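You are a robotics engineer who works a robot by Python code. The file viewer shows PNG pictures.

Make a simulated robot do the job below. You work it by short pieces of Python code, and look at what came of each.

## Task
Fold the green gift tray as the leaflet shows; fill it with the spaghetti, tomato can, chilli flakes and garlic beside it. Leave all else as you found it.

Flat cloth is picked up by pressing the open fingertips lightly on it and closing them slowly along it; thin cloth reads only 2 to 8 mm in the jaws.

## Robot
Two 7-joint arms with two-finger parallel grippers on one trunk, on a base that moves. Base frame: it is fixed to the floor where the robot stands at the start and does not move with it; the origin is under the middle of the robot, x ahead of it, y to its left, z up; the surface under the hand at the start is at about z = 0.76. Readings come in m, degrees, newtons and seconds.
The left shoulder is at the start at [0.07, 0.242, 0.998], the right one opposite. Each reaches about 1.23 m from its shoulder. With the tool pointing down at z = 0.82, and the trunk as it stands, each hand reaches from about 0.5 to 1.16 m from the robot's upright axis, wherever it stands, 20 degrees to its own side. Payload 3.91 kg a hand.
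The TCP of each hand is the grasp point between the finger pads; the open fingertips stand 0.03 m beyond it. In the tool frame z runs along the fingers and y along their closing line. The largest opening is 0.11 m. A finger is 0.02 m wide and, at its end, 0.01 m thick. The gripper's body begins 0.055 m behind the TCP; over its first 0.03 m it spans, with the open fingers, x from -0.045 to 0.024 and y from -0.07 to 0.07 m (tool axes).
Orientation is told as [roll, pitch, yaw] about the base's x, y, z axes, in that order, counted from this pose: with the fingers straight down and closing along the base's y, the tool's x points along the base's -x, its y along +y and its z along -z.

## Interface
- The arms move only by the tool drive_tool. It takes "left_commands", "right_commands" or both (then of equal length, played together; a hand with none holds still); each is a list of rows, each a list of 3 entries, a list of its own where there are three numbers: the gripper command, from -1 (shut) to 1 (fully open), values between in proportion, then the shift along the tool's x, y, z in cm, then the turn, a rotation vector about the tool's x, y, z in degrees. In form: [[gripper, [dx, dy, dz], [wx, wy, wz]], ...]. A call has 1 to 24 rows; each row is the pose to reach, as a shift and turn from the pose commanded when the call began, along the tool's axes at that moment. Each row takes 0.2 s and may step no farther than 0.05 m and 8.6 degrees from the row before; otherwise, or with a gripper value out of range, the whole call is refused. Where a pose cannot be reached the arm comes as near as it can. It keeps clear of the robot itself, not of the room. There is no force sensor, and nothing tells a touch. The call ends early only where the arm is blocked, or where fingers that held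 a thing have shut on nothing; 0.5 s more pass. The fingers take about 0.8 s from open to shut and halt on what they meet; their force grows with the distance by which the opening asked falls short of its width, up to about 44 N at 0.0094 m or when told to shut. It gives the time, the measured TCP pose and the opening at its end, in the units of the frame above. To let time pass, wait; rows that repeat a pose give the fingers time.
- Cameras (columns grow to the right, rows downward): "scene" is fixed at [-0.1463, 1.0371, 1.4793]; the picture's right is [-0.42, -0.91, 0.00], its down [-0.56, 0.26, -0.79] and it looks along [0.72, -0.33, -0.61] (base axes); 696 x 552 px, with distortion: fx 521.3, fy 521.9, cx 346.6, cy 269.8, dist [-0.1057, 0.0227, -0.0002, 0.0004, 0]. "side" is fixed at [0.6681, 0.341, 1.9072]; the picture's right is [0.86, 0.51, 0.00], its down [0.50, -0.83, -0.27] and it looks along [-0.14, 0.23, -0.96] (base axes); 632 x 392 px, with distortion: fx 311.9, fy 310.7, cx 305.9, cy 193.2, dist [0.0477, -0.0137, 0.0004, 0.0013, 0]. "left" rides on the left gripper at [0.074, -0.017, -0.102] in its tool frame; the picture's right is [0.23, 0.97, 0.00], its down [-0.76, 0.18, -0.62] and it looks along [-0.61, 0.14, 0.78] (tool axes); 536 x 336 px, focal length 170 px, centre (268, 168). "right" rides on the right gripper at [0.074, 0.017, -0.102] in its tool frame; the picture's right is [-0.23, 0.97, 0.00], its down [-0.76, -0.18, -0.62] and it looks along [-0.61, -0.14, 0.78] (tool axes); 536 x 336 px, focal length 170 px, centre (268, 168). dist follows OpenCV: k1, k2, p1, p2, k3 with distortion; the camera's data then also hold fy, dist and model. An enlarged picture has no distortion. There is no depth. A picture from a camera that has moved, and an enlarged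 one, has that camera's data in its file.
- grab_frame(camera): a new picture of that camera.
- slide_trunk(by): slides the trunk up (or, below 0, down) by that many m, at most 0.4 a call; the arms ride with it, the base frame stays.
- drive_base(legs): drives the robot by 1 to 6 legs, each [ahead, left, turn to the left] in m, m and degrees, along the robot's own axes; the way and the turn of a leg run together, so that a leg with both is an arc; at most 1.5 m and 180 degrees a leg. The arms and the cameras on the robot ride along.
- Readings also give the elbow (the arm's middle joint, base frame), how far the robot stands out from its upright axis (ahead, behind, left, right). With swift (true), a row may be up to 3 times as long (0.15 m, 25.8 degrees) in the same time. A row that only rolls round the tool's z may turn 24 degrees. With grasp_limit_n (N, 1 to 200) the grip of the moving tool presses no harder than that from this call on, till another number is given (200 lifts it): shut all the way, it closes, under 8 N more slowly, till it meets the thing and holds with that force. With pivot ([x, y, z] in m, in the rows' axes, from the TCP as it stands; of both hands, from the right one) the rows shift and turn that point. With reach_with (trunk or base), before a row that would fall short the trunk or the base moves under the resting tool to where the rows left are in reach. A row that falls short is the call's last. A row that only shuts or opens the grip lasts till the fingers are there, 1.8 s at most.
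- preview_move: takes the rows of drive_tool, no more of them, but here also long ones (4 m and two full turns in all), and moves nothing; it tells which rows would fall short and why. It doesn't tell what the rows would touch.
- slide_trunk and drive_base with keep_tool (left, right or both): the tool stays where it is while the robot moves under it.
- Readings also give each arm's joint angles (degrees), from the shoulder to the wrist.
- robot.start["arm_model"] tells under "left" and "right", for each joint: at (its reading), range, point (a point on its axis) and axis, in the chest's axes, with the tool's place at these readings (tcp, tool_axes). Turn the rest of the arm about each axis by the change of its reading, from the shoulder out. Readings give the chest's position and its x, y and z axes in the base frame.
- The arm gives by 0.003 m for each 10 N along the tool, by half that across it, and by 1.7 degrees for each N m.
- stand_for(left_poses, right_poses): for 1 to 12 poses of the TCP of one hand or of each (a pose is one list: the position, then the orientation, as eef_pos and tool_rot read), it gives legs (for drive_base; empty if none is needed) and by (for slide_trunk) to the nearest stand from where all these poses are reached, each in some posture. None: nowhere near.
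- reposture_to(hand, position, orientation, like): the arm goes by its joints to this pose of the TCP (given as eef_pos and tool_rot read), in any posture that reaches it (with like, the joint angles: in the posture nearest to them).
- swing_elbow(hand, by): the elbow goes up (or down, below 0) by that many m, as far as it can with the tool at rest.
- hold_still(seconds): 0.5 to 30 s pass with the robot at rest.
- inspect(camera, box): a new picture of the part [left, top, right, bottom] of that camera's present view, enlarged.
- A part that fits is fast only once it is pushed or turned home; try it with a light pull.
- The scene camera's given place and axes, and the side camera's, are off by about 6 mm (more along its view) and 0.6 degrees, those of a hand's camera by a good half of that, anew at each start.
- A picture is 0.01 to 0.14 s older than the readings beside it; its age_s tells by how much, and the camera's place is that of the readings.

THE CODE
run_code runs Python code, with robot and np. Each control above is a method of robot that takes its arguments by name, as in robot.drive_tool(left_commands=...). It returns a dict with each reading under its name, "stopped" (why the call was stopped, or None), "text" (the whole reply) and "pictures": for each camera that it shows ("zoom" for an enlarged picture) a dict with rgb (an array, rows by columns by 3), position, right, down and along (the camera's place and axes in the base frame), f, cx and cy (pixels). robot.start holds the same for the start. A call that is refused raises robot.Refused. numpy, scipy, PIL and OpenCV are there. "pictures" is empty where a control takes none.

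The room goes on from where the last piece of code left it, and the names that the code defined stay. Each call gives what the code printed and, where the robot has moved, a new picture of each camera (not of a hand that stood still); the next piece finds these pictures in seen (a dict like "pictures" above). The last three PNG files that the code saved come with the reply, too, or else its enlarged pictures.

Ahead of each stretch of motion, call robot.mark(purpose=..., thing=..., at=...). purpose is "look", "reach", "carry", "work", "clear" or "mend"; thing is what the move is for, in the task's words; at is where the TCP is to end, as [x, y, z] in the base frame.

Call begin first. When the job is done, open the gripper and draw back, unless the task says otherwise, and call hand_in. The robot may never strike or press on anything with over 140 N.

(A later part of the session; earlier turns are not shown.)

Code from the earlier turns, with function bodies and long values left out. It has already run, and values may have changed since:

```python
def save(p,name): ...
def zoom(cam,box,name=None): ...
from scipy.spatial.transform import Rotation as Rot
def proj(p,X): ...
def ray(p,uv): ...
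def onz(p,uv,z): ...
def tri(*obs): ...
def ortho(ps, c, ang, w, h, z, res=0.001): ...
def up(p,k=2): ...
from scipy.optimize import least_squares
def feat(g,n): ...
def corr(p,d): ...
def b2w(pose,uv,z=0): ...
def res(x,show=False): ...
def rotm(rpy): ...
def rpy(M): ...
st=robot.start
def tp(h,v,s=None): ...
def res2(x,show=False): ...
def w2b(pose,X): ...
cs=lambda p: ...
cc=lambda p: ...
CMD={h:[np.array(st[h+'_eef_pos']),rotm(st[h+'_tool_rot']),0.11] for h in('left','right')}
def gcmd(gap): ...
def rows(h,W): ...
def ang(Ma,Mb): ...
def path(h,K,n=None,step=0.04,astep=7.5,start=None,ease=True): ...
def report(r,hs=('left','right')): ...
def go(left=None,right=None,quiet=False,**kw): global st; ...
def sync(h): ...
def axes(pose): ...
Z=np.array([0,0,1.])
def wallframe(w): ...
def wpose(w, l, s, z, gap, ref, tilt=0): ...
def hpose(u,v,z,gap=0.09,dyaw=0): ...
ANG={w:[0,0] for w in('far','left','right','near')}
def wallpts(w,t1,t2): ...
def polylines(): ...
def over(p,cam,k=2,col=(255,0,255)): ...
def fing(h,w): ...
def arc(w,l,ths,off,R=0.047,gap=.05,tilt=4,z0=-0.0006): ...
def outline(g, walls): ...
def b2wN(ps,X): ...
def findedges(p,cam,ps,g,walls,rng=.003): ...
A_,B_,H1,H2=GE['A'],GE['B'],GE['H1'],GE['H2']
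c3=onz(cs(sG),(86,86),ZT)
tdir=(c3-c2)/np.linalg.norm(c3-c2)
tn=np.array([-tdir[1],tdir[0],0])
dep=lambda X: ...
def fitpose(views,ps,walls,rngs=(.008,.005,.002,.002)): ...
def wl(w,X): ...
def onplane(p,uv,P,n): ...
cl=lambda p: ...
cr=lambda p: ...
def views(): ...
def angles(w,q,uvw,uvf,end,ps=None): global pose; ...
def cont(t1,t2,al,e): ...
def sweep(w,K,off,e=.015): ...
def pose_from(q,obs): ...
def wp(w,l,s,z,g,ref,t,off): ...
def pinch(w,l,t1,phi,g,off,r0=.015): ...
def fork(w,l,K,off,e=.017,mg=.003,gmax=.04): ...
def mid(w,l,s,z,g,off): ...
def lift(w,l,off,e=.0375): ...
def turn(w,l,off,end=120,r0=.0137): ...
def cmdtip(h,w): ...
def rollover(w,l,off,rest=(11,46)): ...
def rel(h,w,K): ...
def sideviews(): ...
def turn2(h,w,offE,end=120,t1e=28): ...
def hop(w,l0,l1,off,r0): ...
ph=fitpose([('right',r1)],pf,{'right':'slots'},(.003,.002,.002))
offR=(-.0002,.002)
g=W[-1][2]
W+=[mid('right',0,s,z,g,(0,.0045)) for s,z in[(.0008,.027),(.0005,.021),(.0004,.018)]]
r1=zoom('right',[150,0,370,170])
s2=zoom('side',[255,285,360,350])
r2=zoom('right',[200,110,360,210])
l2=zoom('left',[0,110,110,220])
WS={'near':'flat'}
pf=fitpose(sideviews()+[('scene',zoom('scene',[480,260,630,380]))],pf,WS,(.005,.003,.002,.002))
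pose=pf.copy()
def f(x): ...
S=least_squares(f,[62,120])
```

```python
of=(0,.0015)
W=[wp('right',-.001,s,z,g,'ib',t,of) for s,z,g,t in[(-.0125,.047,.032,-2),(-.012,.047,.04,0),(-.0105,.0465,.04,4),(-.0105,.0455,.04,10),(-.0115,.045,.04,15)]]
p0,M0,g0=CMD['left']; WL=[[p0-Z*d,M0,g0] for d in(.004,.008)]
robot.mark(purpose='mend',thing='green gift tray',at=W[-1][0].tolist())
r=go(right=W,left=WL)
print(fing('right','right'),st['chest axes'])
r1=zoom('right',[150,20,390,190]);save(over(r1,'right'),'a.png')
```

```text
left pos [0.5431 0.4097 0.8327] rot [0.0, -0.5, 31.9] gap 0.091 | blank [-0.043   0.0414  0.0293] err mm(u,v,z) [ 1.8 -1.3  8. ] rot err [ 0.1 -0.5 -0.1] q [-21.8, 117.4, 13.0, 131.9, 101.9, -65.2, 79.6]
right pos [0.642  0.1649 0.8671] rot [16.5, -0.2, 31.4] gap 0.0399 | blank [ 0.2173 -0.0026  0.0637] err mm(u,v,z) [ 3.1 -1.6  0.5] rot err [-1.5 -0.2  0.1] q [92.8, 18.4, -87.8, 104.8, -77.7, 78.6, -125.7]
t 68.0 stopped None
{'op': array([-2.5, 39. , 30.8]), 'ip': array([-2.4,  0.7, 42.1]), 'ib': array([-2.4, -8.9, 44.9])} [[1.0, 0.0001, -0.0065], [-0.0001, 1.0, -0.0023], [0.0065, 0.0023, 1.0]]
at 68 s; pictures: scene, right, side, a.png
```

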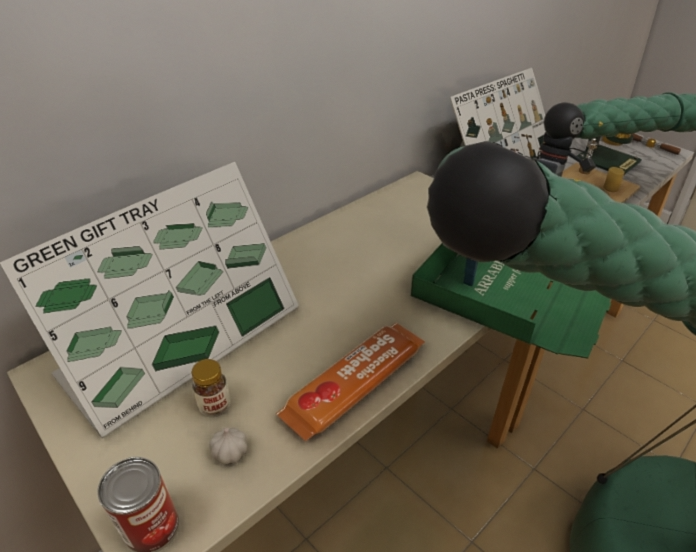

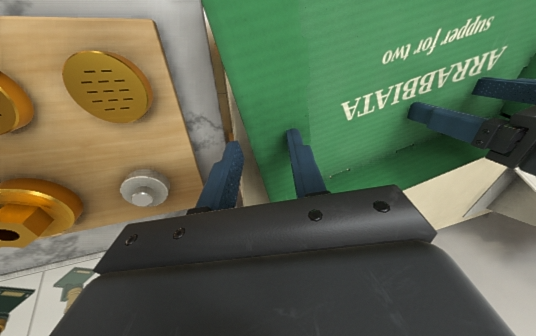

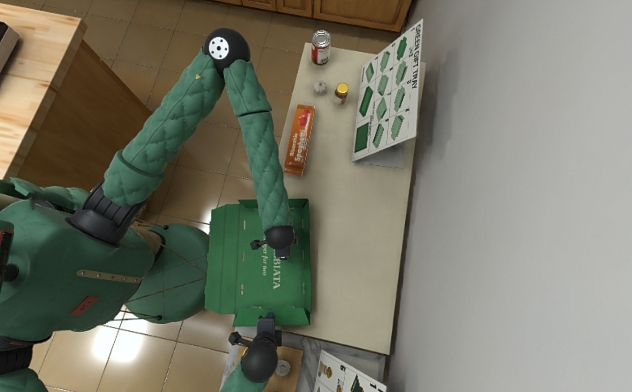

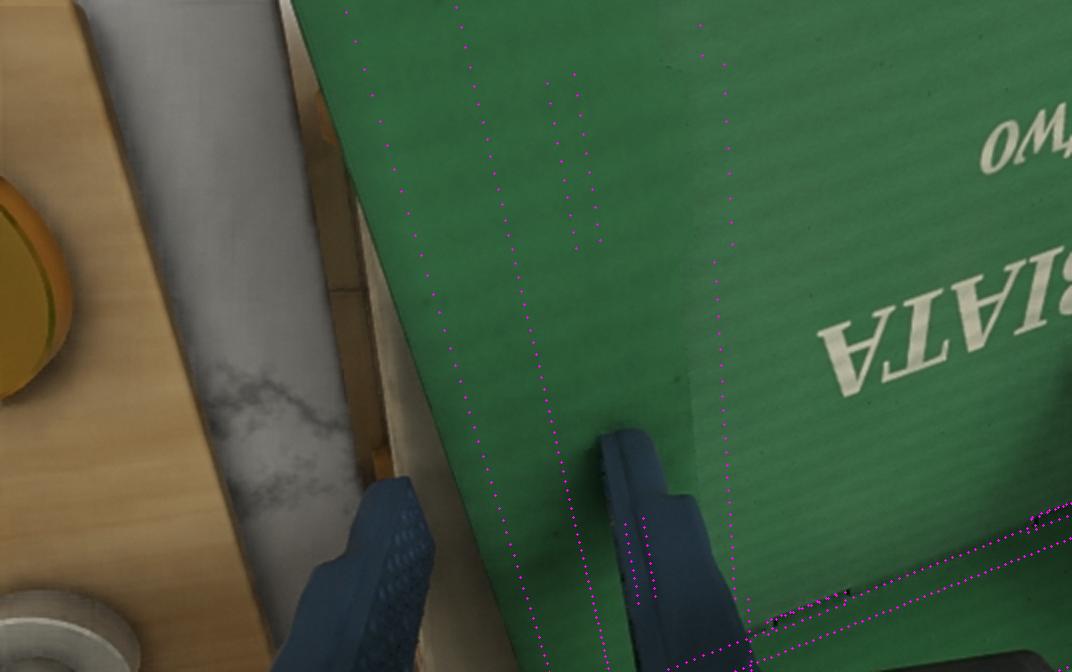

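```python
sync('right'); CMD['right'][0]=CMD['right'][0]-Z*.003
pf=fitpose(sideviews()+[('scene',zoom('scene',[480,260,630,380]))],pf,WS,(.004,.002,.002)); print(w2b(pose,b2w(pf,(.189,0)))*1000); pose=pf.copy()
W=fork('right',0,[(57,120,16.5),(63,121,16.5),(70,123,14),(76,129,9),(78,139,4),(78,148,0)],(0,.0035),e=.0135,mg=.004)
print([round(float(w[2]),4) for w in W])
robot.mark(purpose='work',thing='green gift tray',at=W[-1][0].tolist())
r=go(right=W)
print(fing('right','right'))
ANG['right']=[76,146]
r1=zoom('right',[150,0,370,170]);save(over(r1,'right'),'a.png')
```

```text
fit [ 0.5281  0.3531 31.3097  0.8034] 149 0.12756141094153134
[186.3163  -1.9007   0.    ]
[0.0333, 0.0325, 0.0314, 0.0298, 0.0279, 0.0263]
left pos [0.5431 0.4097 0.8327] rot [0.0, -0.5, 31.9] gap 0.091 | blank [-0.0405  0.0422  0.0293] err mm(u,v,z) [ 1.8 -1.3  8. ] rot err [ 0.1 -0.5 -0.1] q [-22.0, 117.5, 13.1, 131.8, 102.0, -65.2, 79.6]
right pos [0.6272 0.192  0.8629] rot [-0.3, 0.1, 31.4] gap 0.0271 | blank [0.1892 0.0009 0.0595] err mm(u,v,z) [-3.1  0.9  4.2] rot err [ 0.3  0.1 -0.1] q [99.3, 11.1, -94.0, 103.7, -82.0, 85.9, -119.4]
t 69.6 stopped None
{'op': array([ 0.9, 13.9, 31.1]), 'ip': array([  0.9, -13.2,  30.9]), 'ib': array([  0.8, -23.2,  30.9])}
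at 70 s; pictures: scene, right, side, a.png
```

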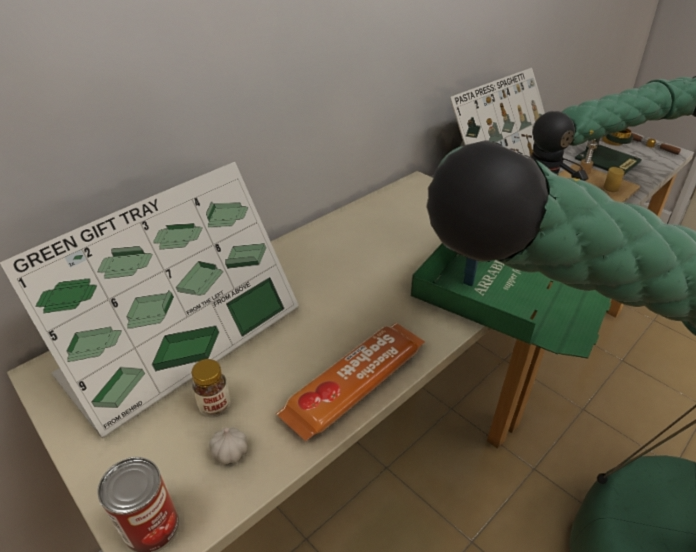

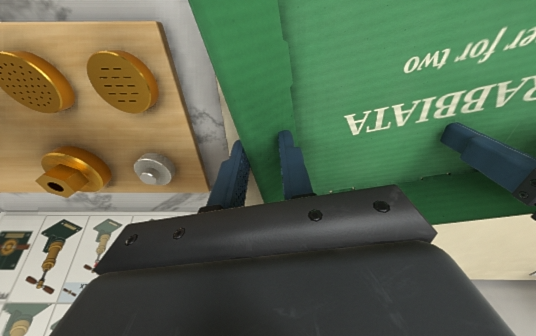

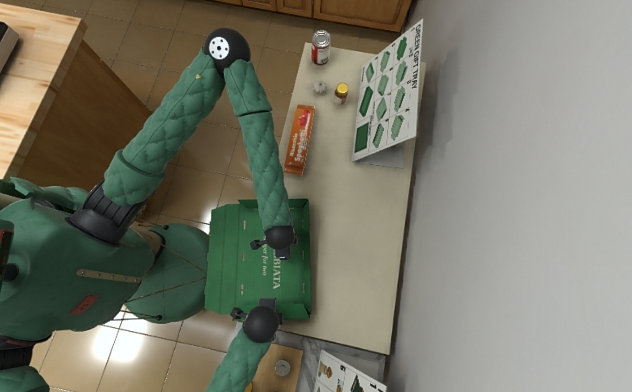

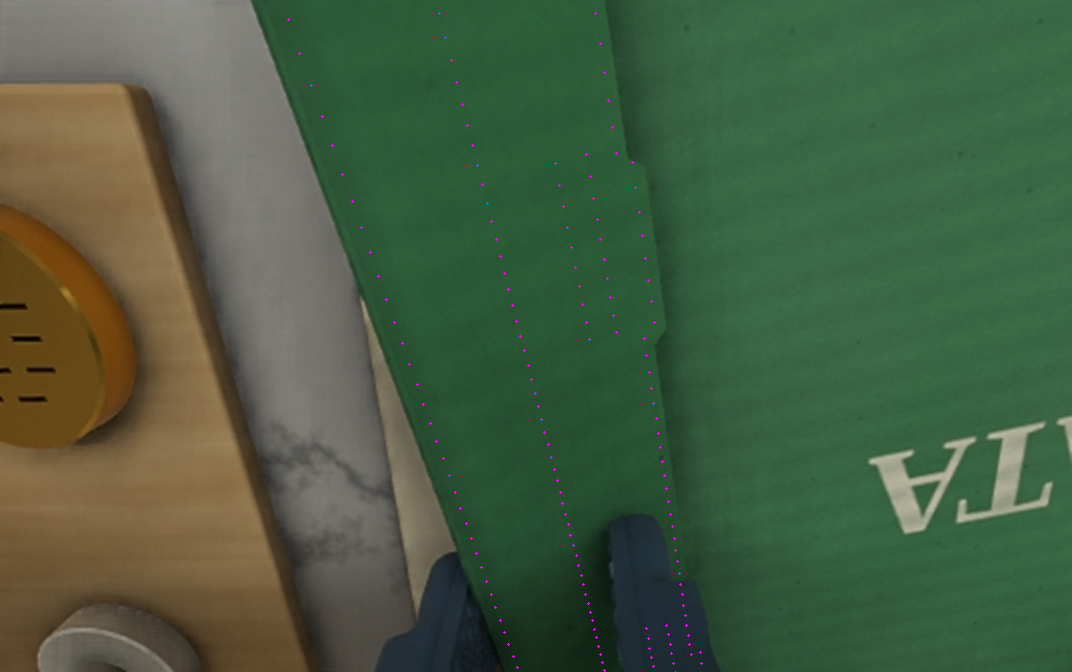

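```python
W=rel('right','right',[(0,-.004,.022),(-.0003,-.009,.022),(-.0005,-.013,.022)])
r=go(right=W)
print(fing('right','right'))
ANG['right']=[78,160]
r1=zoom('right',[150,0,370,170]);save(over(r1,'right'),'a.png')
r2=zoom('right',[240,25,330,105]);save(r2,'b.png')
```

```text
left pos [0.5431 0.4097 0.8327] rot [0.0, -0.5, 31.9] gap 0.091 | blank [-0.0405  0.0422  0.0293] err mm(u,v,z) [ 1.8 -1.3  8. ] rot err [ 0.1 -0.5 -0.1] q [-21.9, 117.5, 13.1, 131.8, 101.9, -65.2, 79.6]
right pos [0.6264 0.1912 0.8498] rot [-0.2, 0.1, 31.6] gap 0.0232 | blank [ 0.1894 -0.0002  0.0464] err mm(u,v,z) [-2.3 -0.2  4.1] rot err [ 0.2  0.1 -0.3] q [98.5, 11.1, -94.5, 104.0, -82.9, 85.3, -119.3]
t 70.6 stopped None
{'op': array([-0.2, 12.2, 17.9]), 'ip': array([ -0.3, -11. ,  17.9]), 'ib': array([ -0.3, -21. ,  17.8])}
at 71 s; pictures: scene, right, side, a.png, b.png
```

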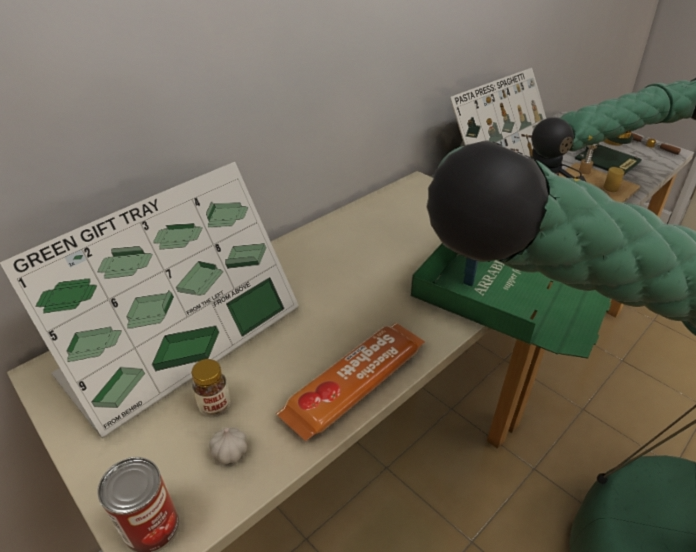

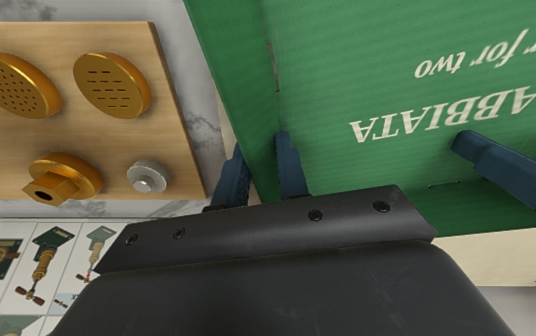

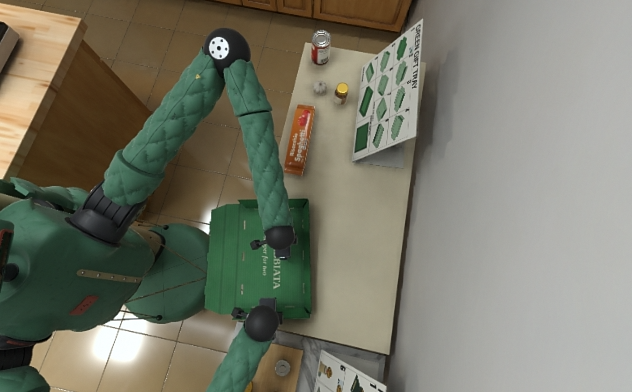

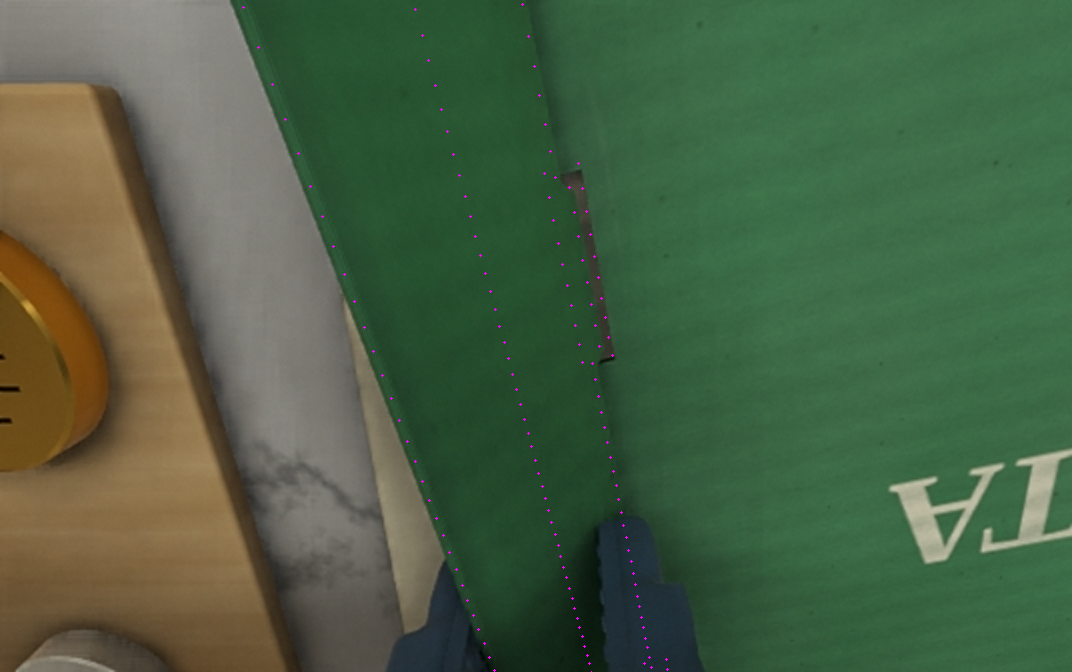

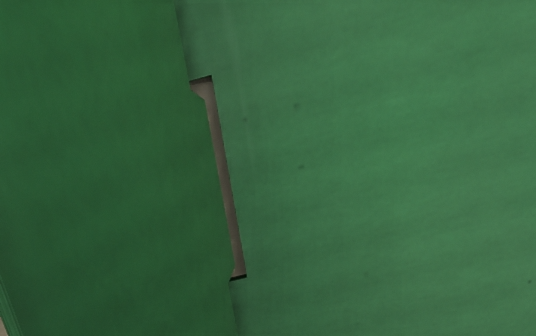

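```python
W=rel('right','right',[(-.0015,0,.018),(-.0035,0,.018),(-.006,0,.0125),(-.008,0,.0125),(-.010,0,.0125)])
r=go(right=W)
print(fing('right','right'))
ANG['right']=[90,159.3]
r1=zoom('right',[150,0,370,170]);save(over(r1,'right'),'a.png')
s2=zoom('side',[255,285,360,350]);save(s2,'b.png')
```

```text
left pos [0.5431 0.4096 0.8327] rot [0.0, -0.5, 31.9] gap 0.091 | blank [-0.0405  0.0422  0.0293] err mm(u,v,z) [ 1.9 -1.4  8. ] rot err [ 0.1 -0.5 -0.1] q [-21.7, 117.3, 12.9, 131.8, 101.9, -65.2, 79.5]
right pos [0.6243 0.1955 0.8484] rot [-0.5, -0.1, 31.4] gap 0.0153 | blank [0.1847 0.0003 0.045 ] err mm(u,v,z) [2.9 0.3 2.7] rot err [ 0.5 -0.1 -0.1] q [98.5, 10.5, -94.5, 103.9, -83.2, 85.3, -118.7]
t 71.8 stopped None
{'op': array([ 0.3,  3.6, 16.6]), 'ip': array([  0.3, -11.7,  16.4]), 'ib': array([  0.3, -21.7,  16.3])}
at 72 s; pictures: scene, right, side, a.png, b.png
```

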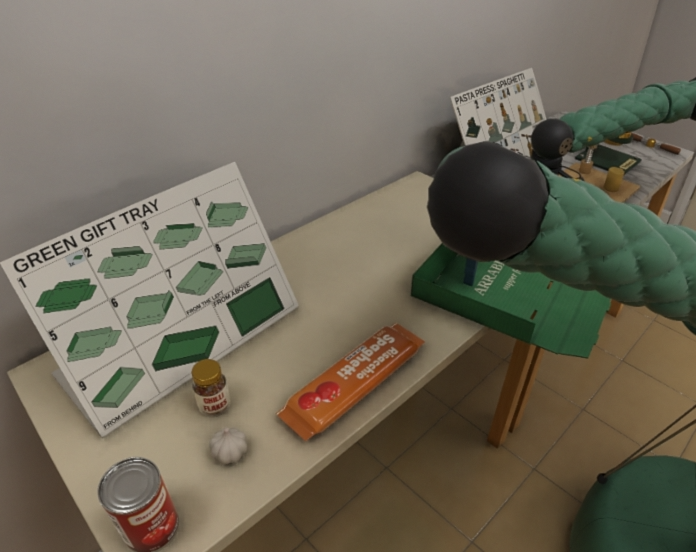

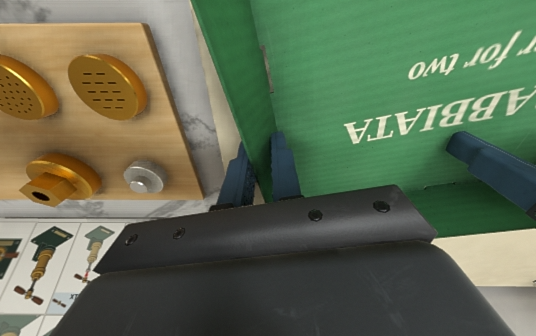

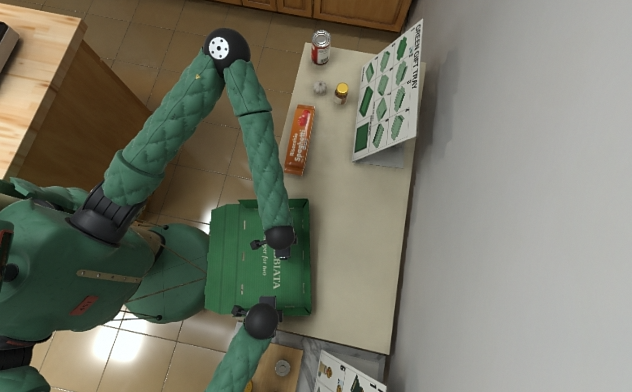

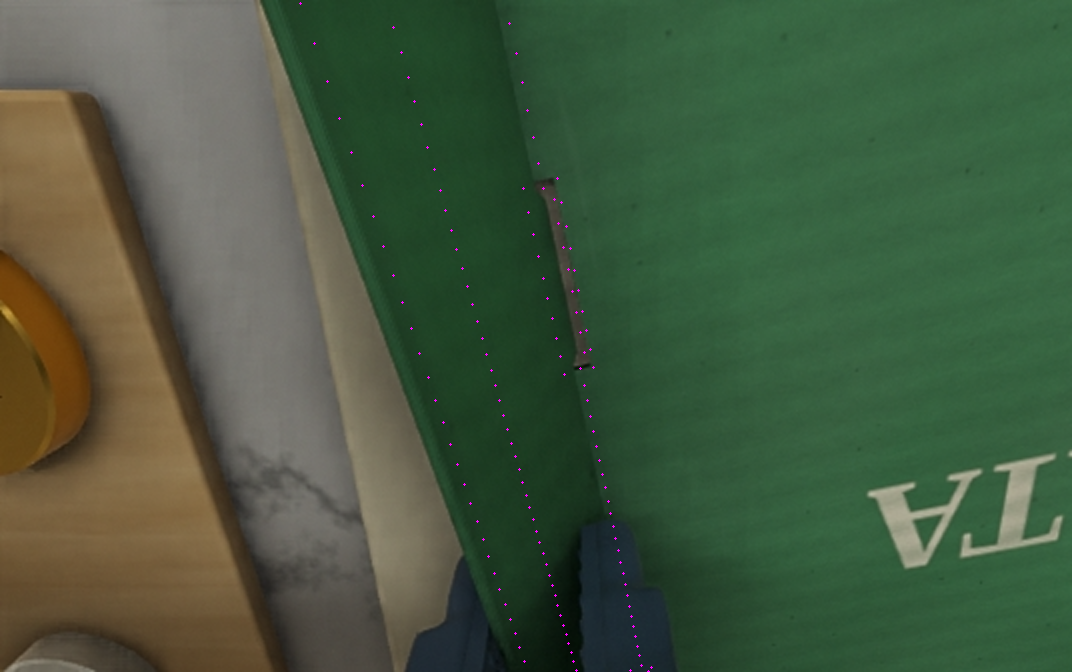

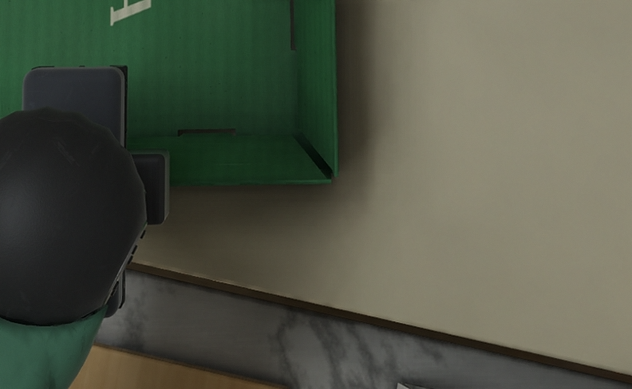

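```python
old=pose.copy(); cN=c3+tn*.165-tdir*.235; new=np.array([cN[0],cN[1],25.0,pose[3]])
p0,M0,g0=CMD['right']; p0=p0+axes(old)[0]*.0035; b=w2b(old,p0)
def carried(f):
    ps=old+(new-old)*f; return ps,[b2w(ps,b[:2],b[2]),Rot.from_euler('z',ps[2]-old[2],degrees=True).as_matrix()@M0,.009]
fs=[0,0,.04,.16,.35,.57,.78,.94,1]
WR=[carried(f)[1] for f in fs]
zl=[.002,.012,.016,.018,.018,.018,.016,.013,.011]
WL=[[b2w(carried(f)[0],(-.042-.018*f,.043+.007*f),z+.03),rotm([0,0,carried(f)[0][2]+.5*(1-f)]),.09] for f,z in zip(fs,zl)]
print(robot.preview_move(left_commands=rows('left',WL),right_commands=rows('right',WR))['text'])
robot.mark(purpose='carry',thing='green gift tray',at=WR[-1][0].tolist())
r=go(left=WL,right=WR)
def sideviews(): return [('side',zoom('side',b)) for b in([220,170,378,268],[220,255,378,353])]
vs=sideviews(); pose=new.copy()
pf=fitpose(vs,new,WS,(.012,.008,.004,.002,.002)); pose=pf.copy(); print(fing('right','right'))
s2=zoom('side',[205,180,385,330]);save(over(s2,'side'),'a.png')
```

```text
every row is in reach
left pos [0.6279 0.4636 0.8426] rot [0.2, -0.2, 25.2] gap 0.0909 | blank [-0.0425  0.1427  0.0392] err mm(u,v,z) [ 0.2 -4.4 -1.8] rot err [-0.2 -0.2 -0.2] q [-27.8, 119.4, 17.2, 119.0, 106.6, -66.2, 62.4]
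right pos [0.6892 0.2249 0.8487] rot [0.2, 0.1, 25.2] gap 0.0145 | blank [0.1933 0.071  0.0453] err mm(u,v,z) [-2.2  0.6  3. ] rot err [-0.2  0.1 -0.2] q [97.7, 7.2, -94.3, 93.5, -82.9, 85.8, -119.6]
t 74.0 stopped None
fit [ 0.6075  0.3905 25.9849  0.8034] 108 0.09826773912725005
{'op': array([ 0.7,  2.9, 16.8]), 'ip': array([  0.9, -11.6,  16.8]), 'ib': array([  1.1, -21.6,  16.9])}
at 74 s; pictures: scene, right, left, side, a.png
```

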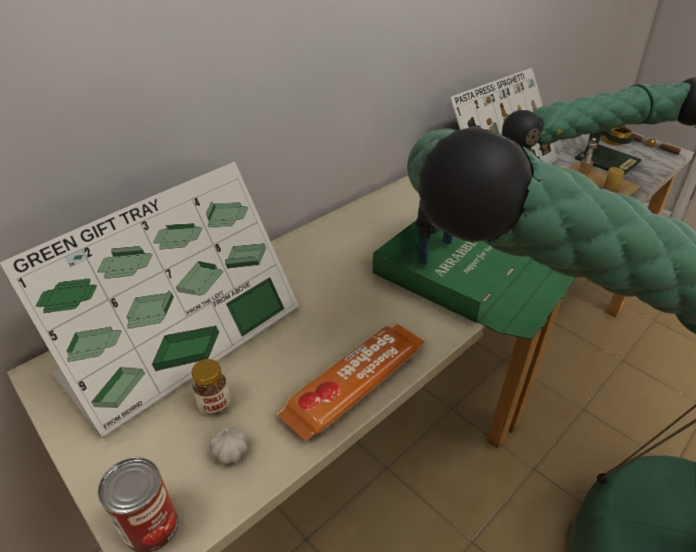

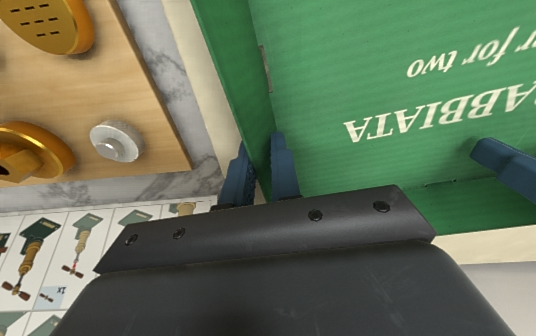

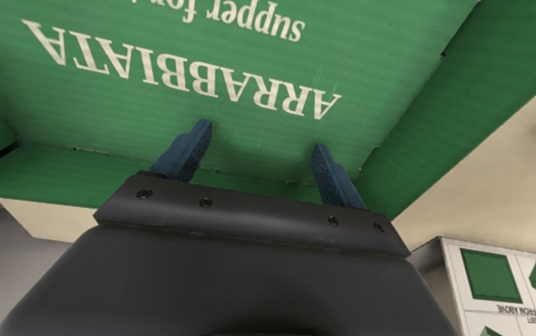

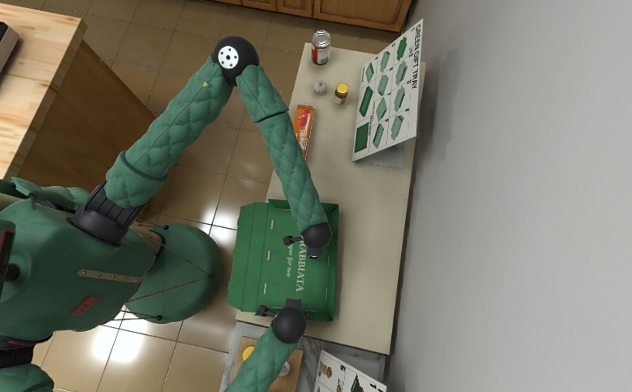

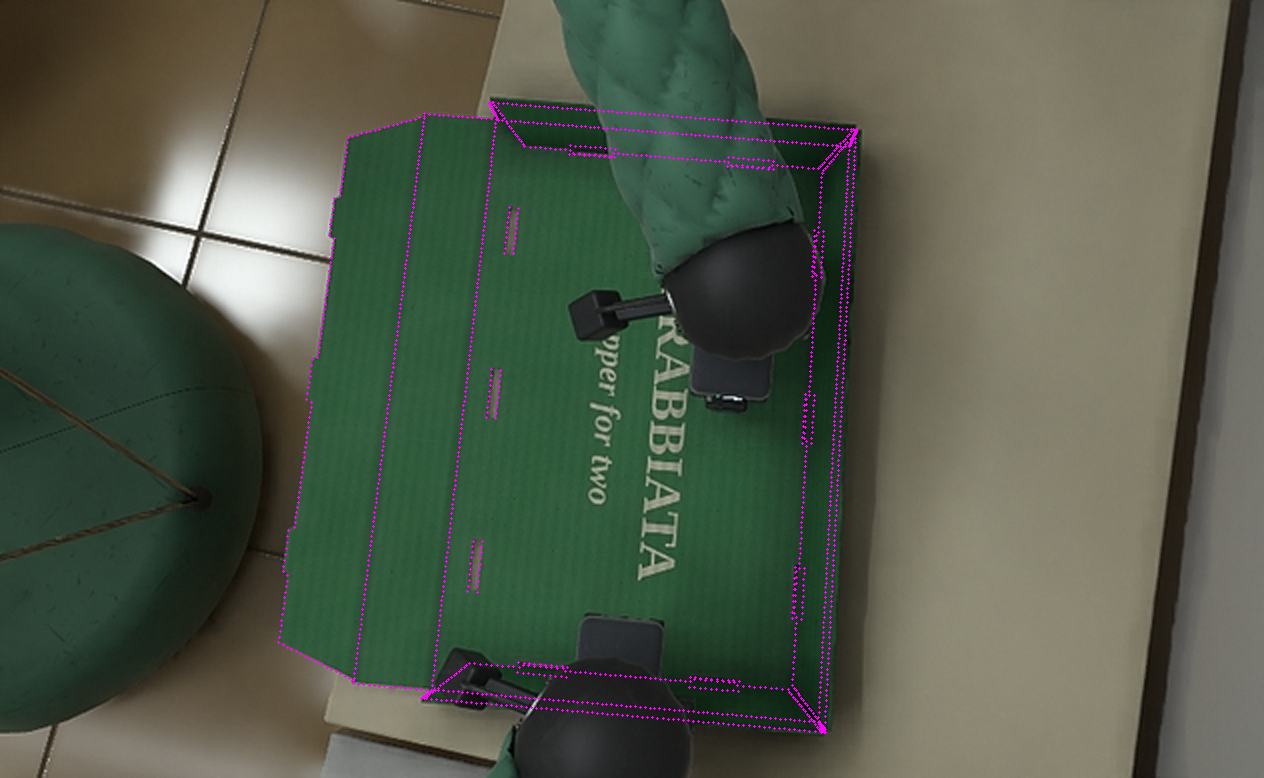

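```python
p0,M0,g0=CMD['left']; zc=w2b(pose,p0)[2]-.03
WL=[[p0+Z*(z-zc),M0,g0] for z in(.004,-.003,-.0065)]
W=[CMD['right']]*2+rel('right','right',[(-.004,0,.009),(-.006,0,.021),(-.0085,0,.021),(-.009,.001,.028),(-.006,.003,.034)])
robot.mark(purpose='clear',thing='green gift tray',at=W[-1][0].tolist())
r=go(left=WL,right=W)
pf=fitpose(sideviews(),pf,WS,(.004,.002,.002)); pose=pf.copy(); print(fing('right','right'))
r1=zoom('right',[150,0,370,170]);save(over(r1,'right'),'a.png')
```

```text
left pos [0.6302 0.4643 0.8335] rot [0.0, -0.3, 25.3] gap 0.0907 | blank [-0.0563  0.0528  0.0301] err mm(u,v,z) [ 1.  -2.   6.6] rot err [-0.  -0.3 -0.3] q [-29.0, 119.5, 17.2, 118.9, 106.1, -65.2, 62.5]
right pos [0.6869 0.2281 0.8466] rot [-0.4, 0.2, 26.3] gap 0.0343 | blank [0.1808 0.0002 0.0432] err mm(u,v,z) [-0.2 -0.3 -2.1] rot err [ 0.4  0.2 -0.3] q [97.7, 6.6, -94.5, 93.1, -83.0, 86.2, -120.3]
t 76.3 stopped None
fit [ 0.6087  0.391  25.7564  0.8034] 107 0.08227532004989593
{'op': array([-0.3,  9.2, 14.8]), 'ip': array([ -0.6, -25.1,  14.6]), 'ib': array([ -0.7, -35.1,  14.5])}
at 76 s; pictures: scene, right, left, side, a.png
```

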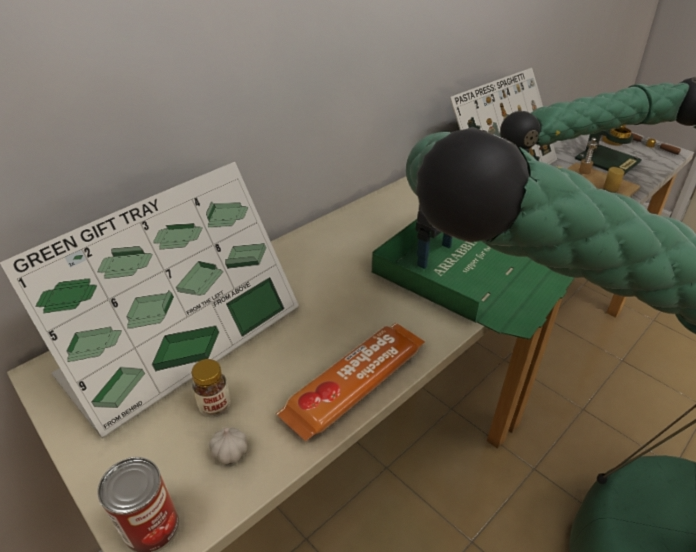

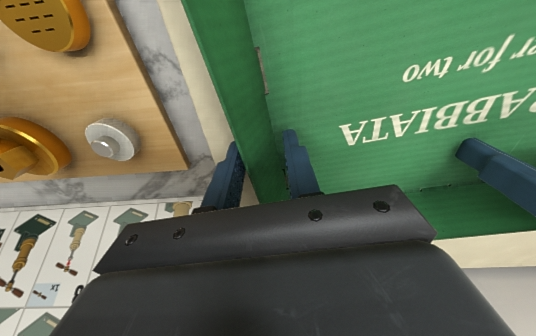

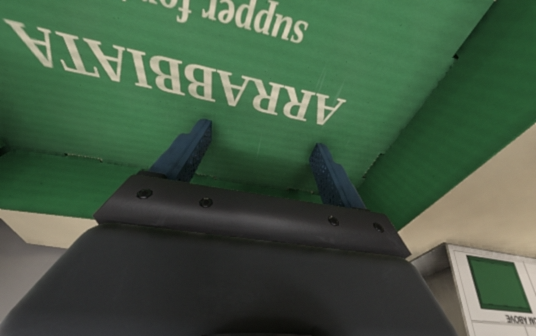

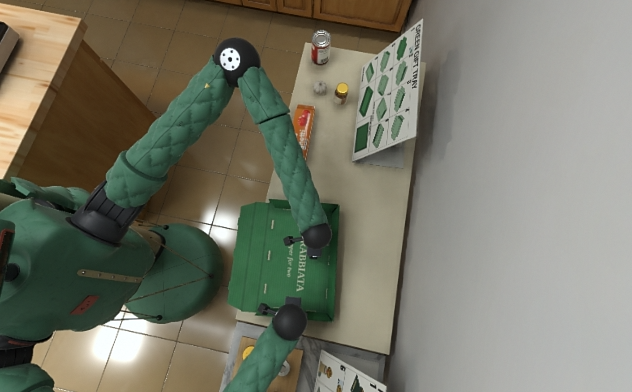

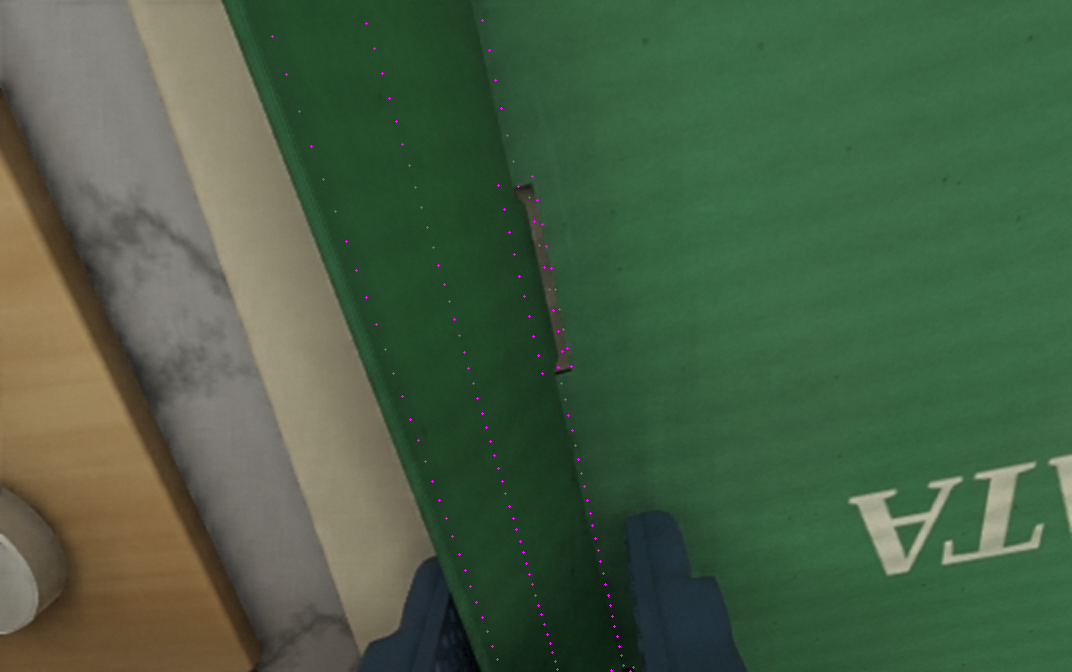

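```python
CMD['right'][0]=CMD['right'][0]-Z*.003
offR=(0,.001); LN=.065
K=[wp('right',0,-.008,.05,.04,'mid',0,offR),wp('right',-.025,-.012,.078,.045,'mid',0,offR),wp('near',LN+.003,.118,.017,.05,'op',42,offR),wp('near',LN,.114,.002,.05,'op',45,offR)]
K[1][1]=Rot.from_euler('z',-10,degrees=True).as_matrix()@K[1][1]; K[2][1]=Rot.from_euler('z',6,degrees=True).as_matrix()@K[2][1]
W=path('right',K,astep=8.2)
print(len(W),robot.preview_move(right_commands=rows('right',W[1::2]+lift('near',LN,offR)[::5]+turn('near',LN,offR)))['text'])
for w_ in W:
    print([np.round(w2b(pose,w_[0]+w_[1]@np.array([0,sg*(w_[2]/2+.005),.03]))*1000).tolist() for sg in(1,-1)])
```

```text
15 every row is in reach
[[157.0, -0.0, 33.0], [205.0, 0.0, 33.0]]
[[154.0, -7.0, 65.0], [207.0, -11.0, 65.0]]
[[147.0, -25.0, 76.0], [200.0, -36.0, 75.0]]
[[136.0, -41.0, 77.0], [188.0, -59.0, 73.0]]
[[124.0, -61.0, 77.0], [174.0, -85.0, 69.0]]
[[112.0, -83.0, 77.0], [159.0, -112.0, 65.0]]
[[100.0, -106.0, 76.0], [143.0, -139.0, 60.0]]
[[88.0, -128.0, 74.0], [127.0, -166.0, 54.0]]
[[79.0, -150.0, 72.0], [112.0, -190.0, 48.0]]
[[70.0, -169.0, 69.0], [98.0, -212.0, 40.0]]
[[65.0, -185.0, 65.0], [86.0, -229.0, 33.0]]
[[62.0, -196.0, 60.0], [77.0, -241.0, 24.0]]
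[[62.0, -201.0, 54.0], [70.0, -246.0, 16.0]]
[[65.0, -200.0, 44.0], [66.0, -244.0, 3.0]]
[[65.0, -199.0, 38.0], [65.0, -242.0, -4.0]]
at 76 s; pictures: scene, side
```

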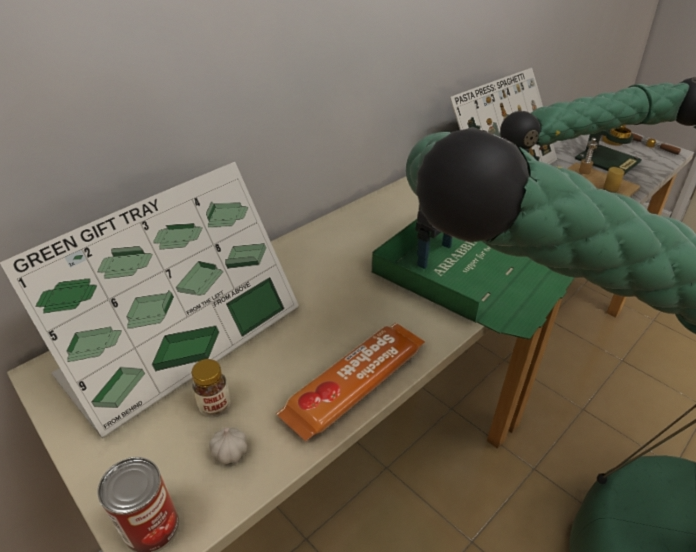

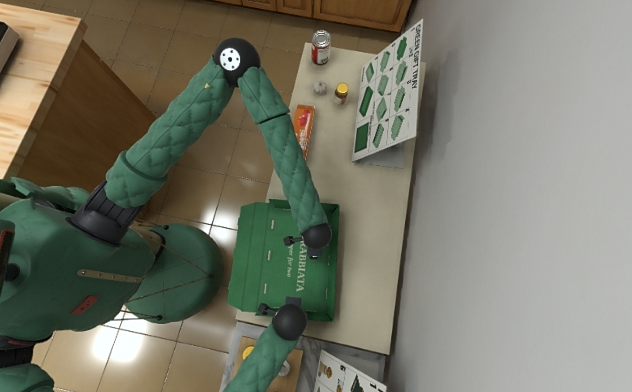

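```python
robot.mark(purpose='reach',thing='green gift tray',at=W[-1][0].tolist())
r=go(right=W)
pf=fitpose(sideviews(),pf,WS,(.004,.002,.002)); pose=pf.copy(); print(fing('right','near'),st['right_elbow'])
r1=zoom('right',[170,0,430,180]);save(over(r1,'right'),'a.png')
ph=fitpose([('right',r1)],pf,WS,(.003,.002,.002)); print(w2b(pf,b2w(ph,(LN,-B_)))*1000)
s2=zoom('side',[240,270,360,345]);save(up(s2),'b.png')
```

```text
left pos [0.6302 0.4643 0.8335] rot [0.0, -0.3, 25.3] gap 0.0907 | blank [-0.0566  0.0512  0.0301] err mm(u,v,z) [ 1.  -2.   6.6] rot err [-0.  -0.3 -0.3] q [-29.3, 119.6, 17.3, 118.8, 106.1, -65.0, 62.6]
right pos [0.4186 0.2295 0.8444] rot [45.2, -0.2, -64.4] gap 0.0477 | blank [ 0.0629 -0.2414  0.041 ] err mm(u,v,z) [-2.1  0.3  2.6] rot err [-0.2 -0.3 -0. ] q [98.8, 0.2, -98.0, 135.2, -131.9, 94.7, 21.5]
t 79.7 stopped None
fit [ 0.6087  0.391  25.7629  0.8034] 105 0.09332481856980543
{'op': array([ 63. , 112.8,   4.4]), 'ip': array([63. , 79.2, 38.3]), 'ib': array([62.9, 72.2, 45.4])} [0.6043, -0.2076, 1.0821]
fit [ 0.6086  0.3911 25.4401  0.8034] 38 0.12015647763179331
[  64.1782 -124.5886    0.    ]
at 80 s; pictures: scene, right, side, a.png, b.png
```

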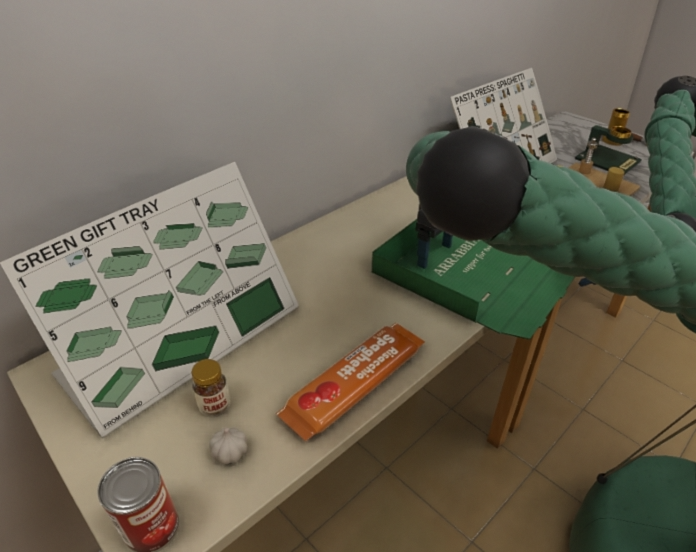

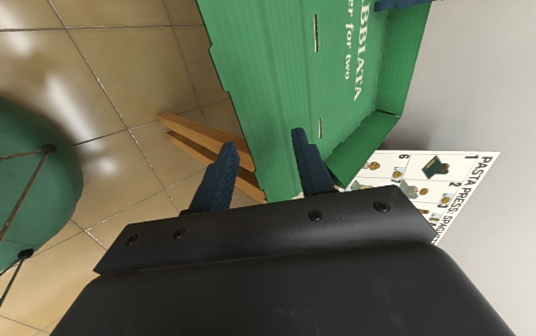

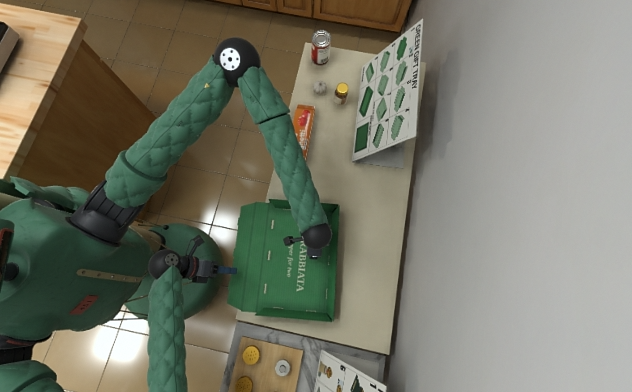

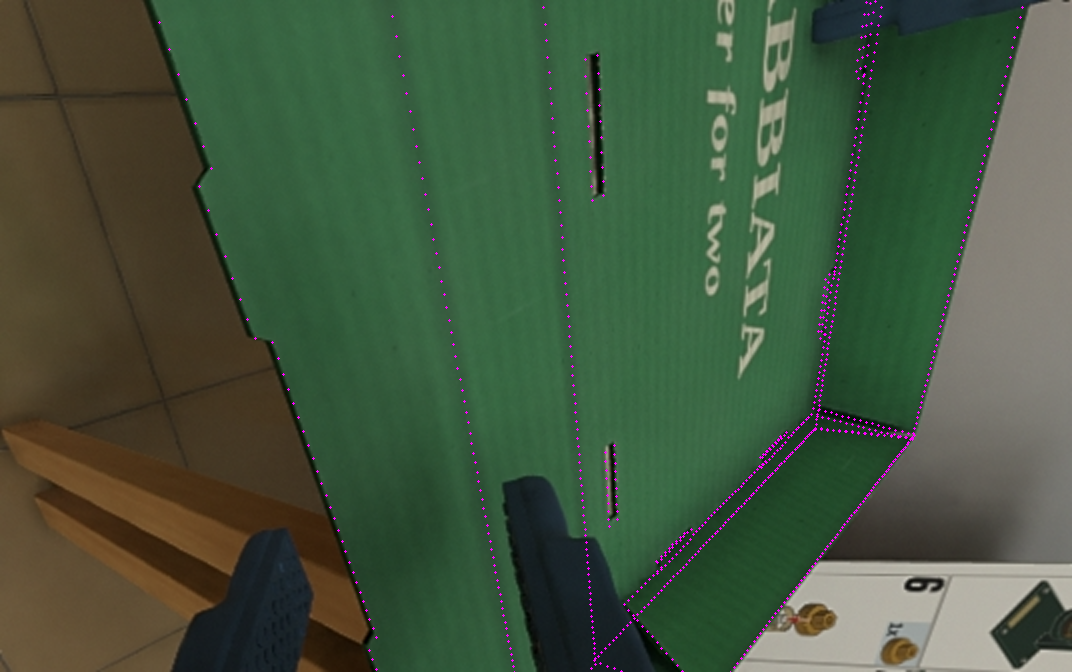

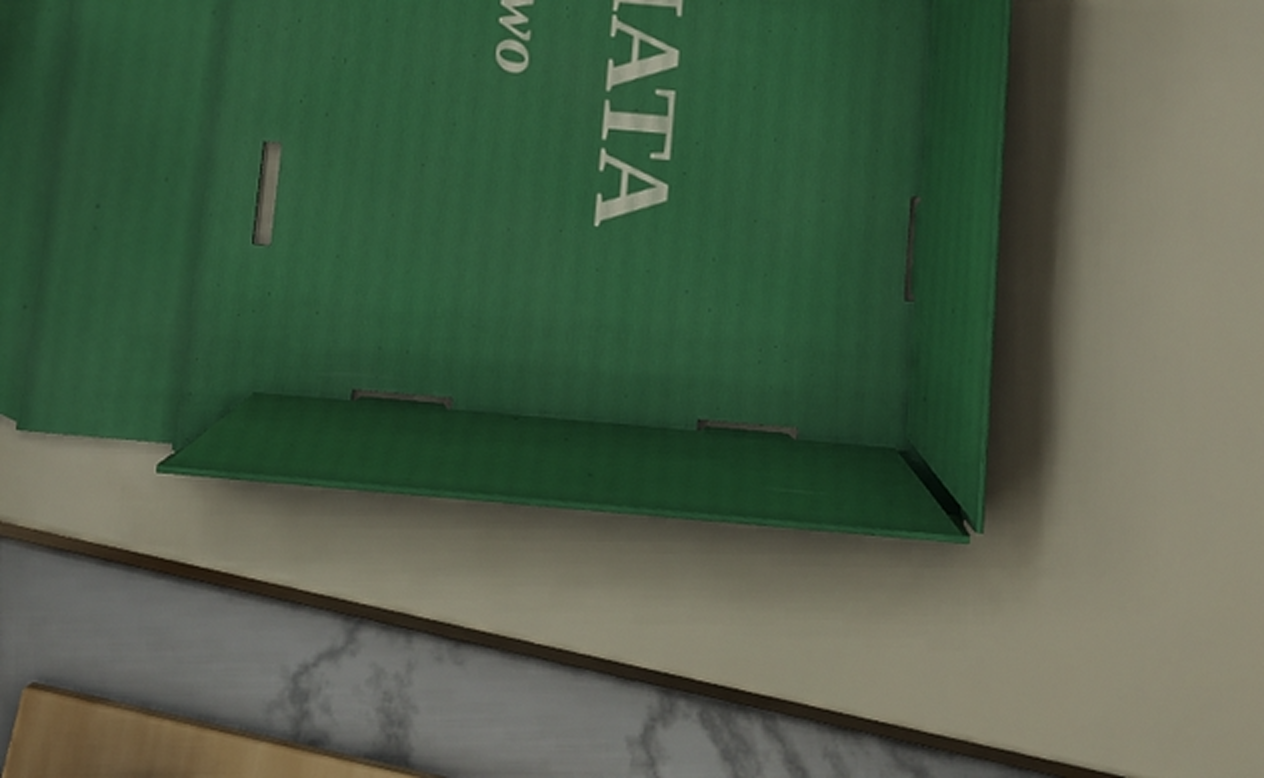

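```python
offR=(-.0008,.0025)
Lf=lift('near',LN,(-.0005,.0015)); Lf[0]=lift('near',LN,(-.0012,.002))[0]
W=[wp('near',LN,.104,-.009,.05,'op',45,offR),wp('near',LN,.088,-.021,.05,'op',45,offR)]+Lf+[Lf[-1]]
robot.mark(purpose='work',thing='green gift tray',at=W[-1][0].tolist())
r=go(right=W)
WS={'near':'slots'}
r1=zoom('right',[170,0,430,180])
pf=fitpose(sideviews(),pf,WS,(.004,.002,.002)); pose=pf.copy(); print(fing('right','near'),st['right_elbow'])
ph=fitpose([('right',r1)],pf,WS,(.003,.002,.002)); print(w2b(pf,b2w(ph,(LN,-B_)))*1000)
ANG['near']=[33,12]; save(over(r1,'right'),'a.png')
W,r0=turn2('right','near',(0,.0025)); W+=hop('near',LN,.04,(0,.002),r0)
print(len(W),robot.preview_move(right_commands=rows('right',W))['text'])
```

```text
left pos [0.6303 0.4627 0.8326] rot [0.0, -0.2, 25.2] gap 0.0907 | blank [-0.0552  0.0506  0.0292] err mm(u,v,z) [ 2.5 -2.6  5.7] rot err [-0.  -0.2 -0.2] q [-29.2, 119.6, 17.4, 118.7, 106.4, -65.2, 62.4]
right pos [0.46   0.2482 0.8598] rot [45.3, -0.5, -64.1] gap 0.0018 | blank [ 0.064  -0.196   0.0564] err mm(u,v,z) [-1.   1.7  1.1] rot err [-0.3 -0.3 -0.5] q [100.4, 1.6, -97.0, 130.8, -130.7, 90.7, 16.7]
t 82.0 stopped None
fit [ 0.6103  0.3915 26.015   0.8034] 56 0.15250648374535666
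{'op': array([63.1, 53.1, 36.2]), 'ip': array([63.1, 51.8, 37.4]), 'ib': array([63. , 44.8, 44.5])} [0.6034, -0.2217, 1.0965]
fit [ 0.6131  0.3913 25.9123  0.8034] 29 0.13923783861017092
[  66.1603 -121.8041    0.    ]
t1,r0 32.291352771008086 0.014039251355525962 off [-0.0018  0.0012]
18 every row is in reach
at 82 s; pictures: scene, right, side, a.png
```

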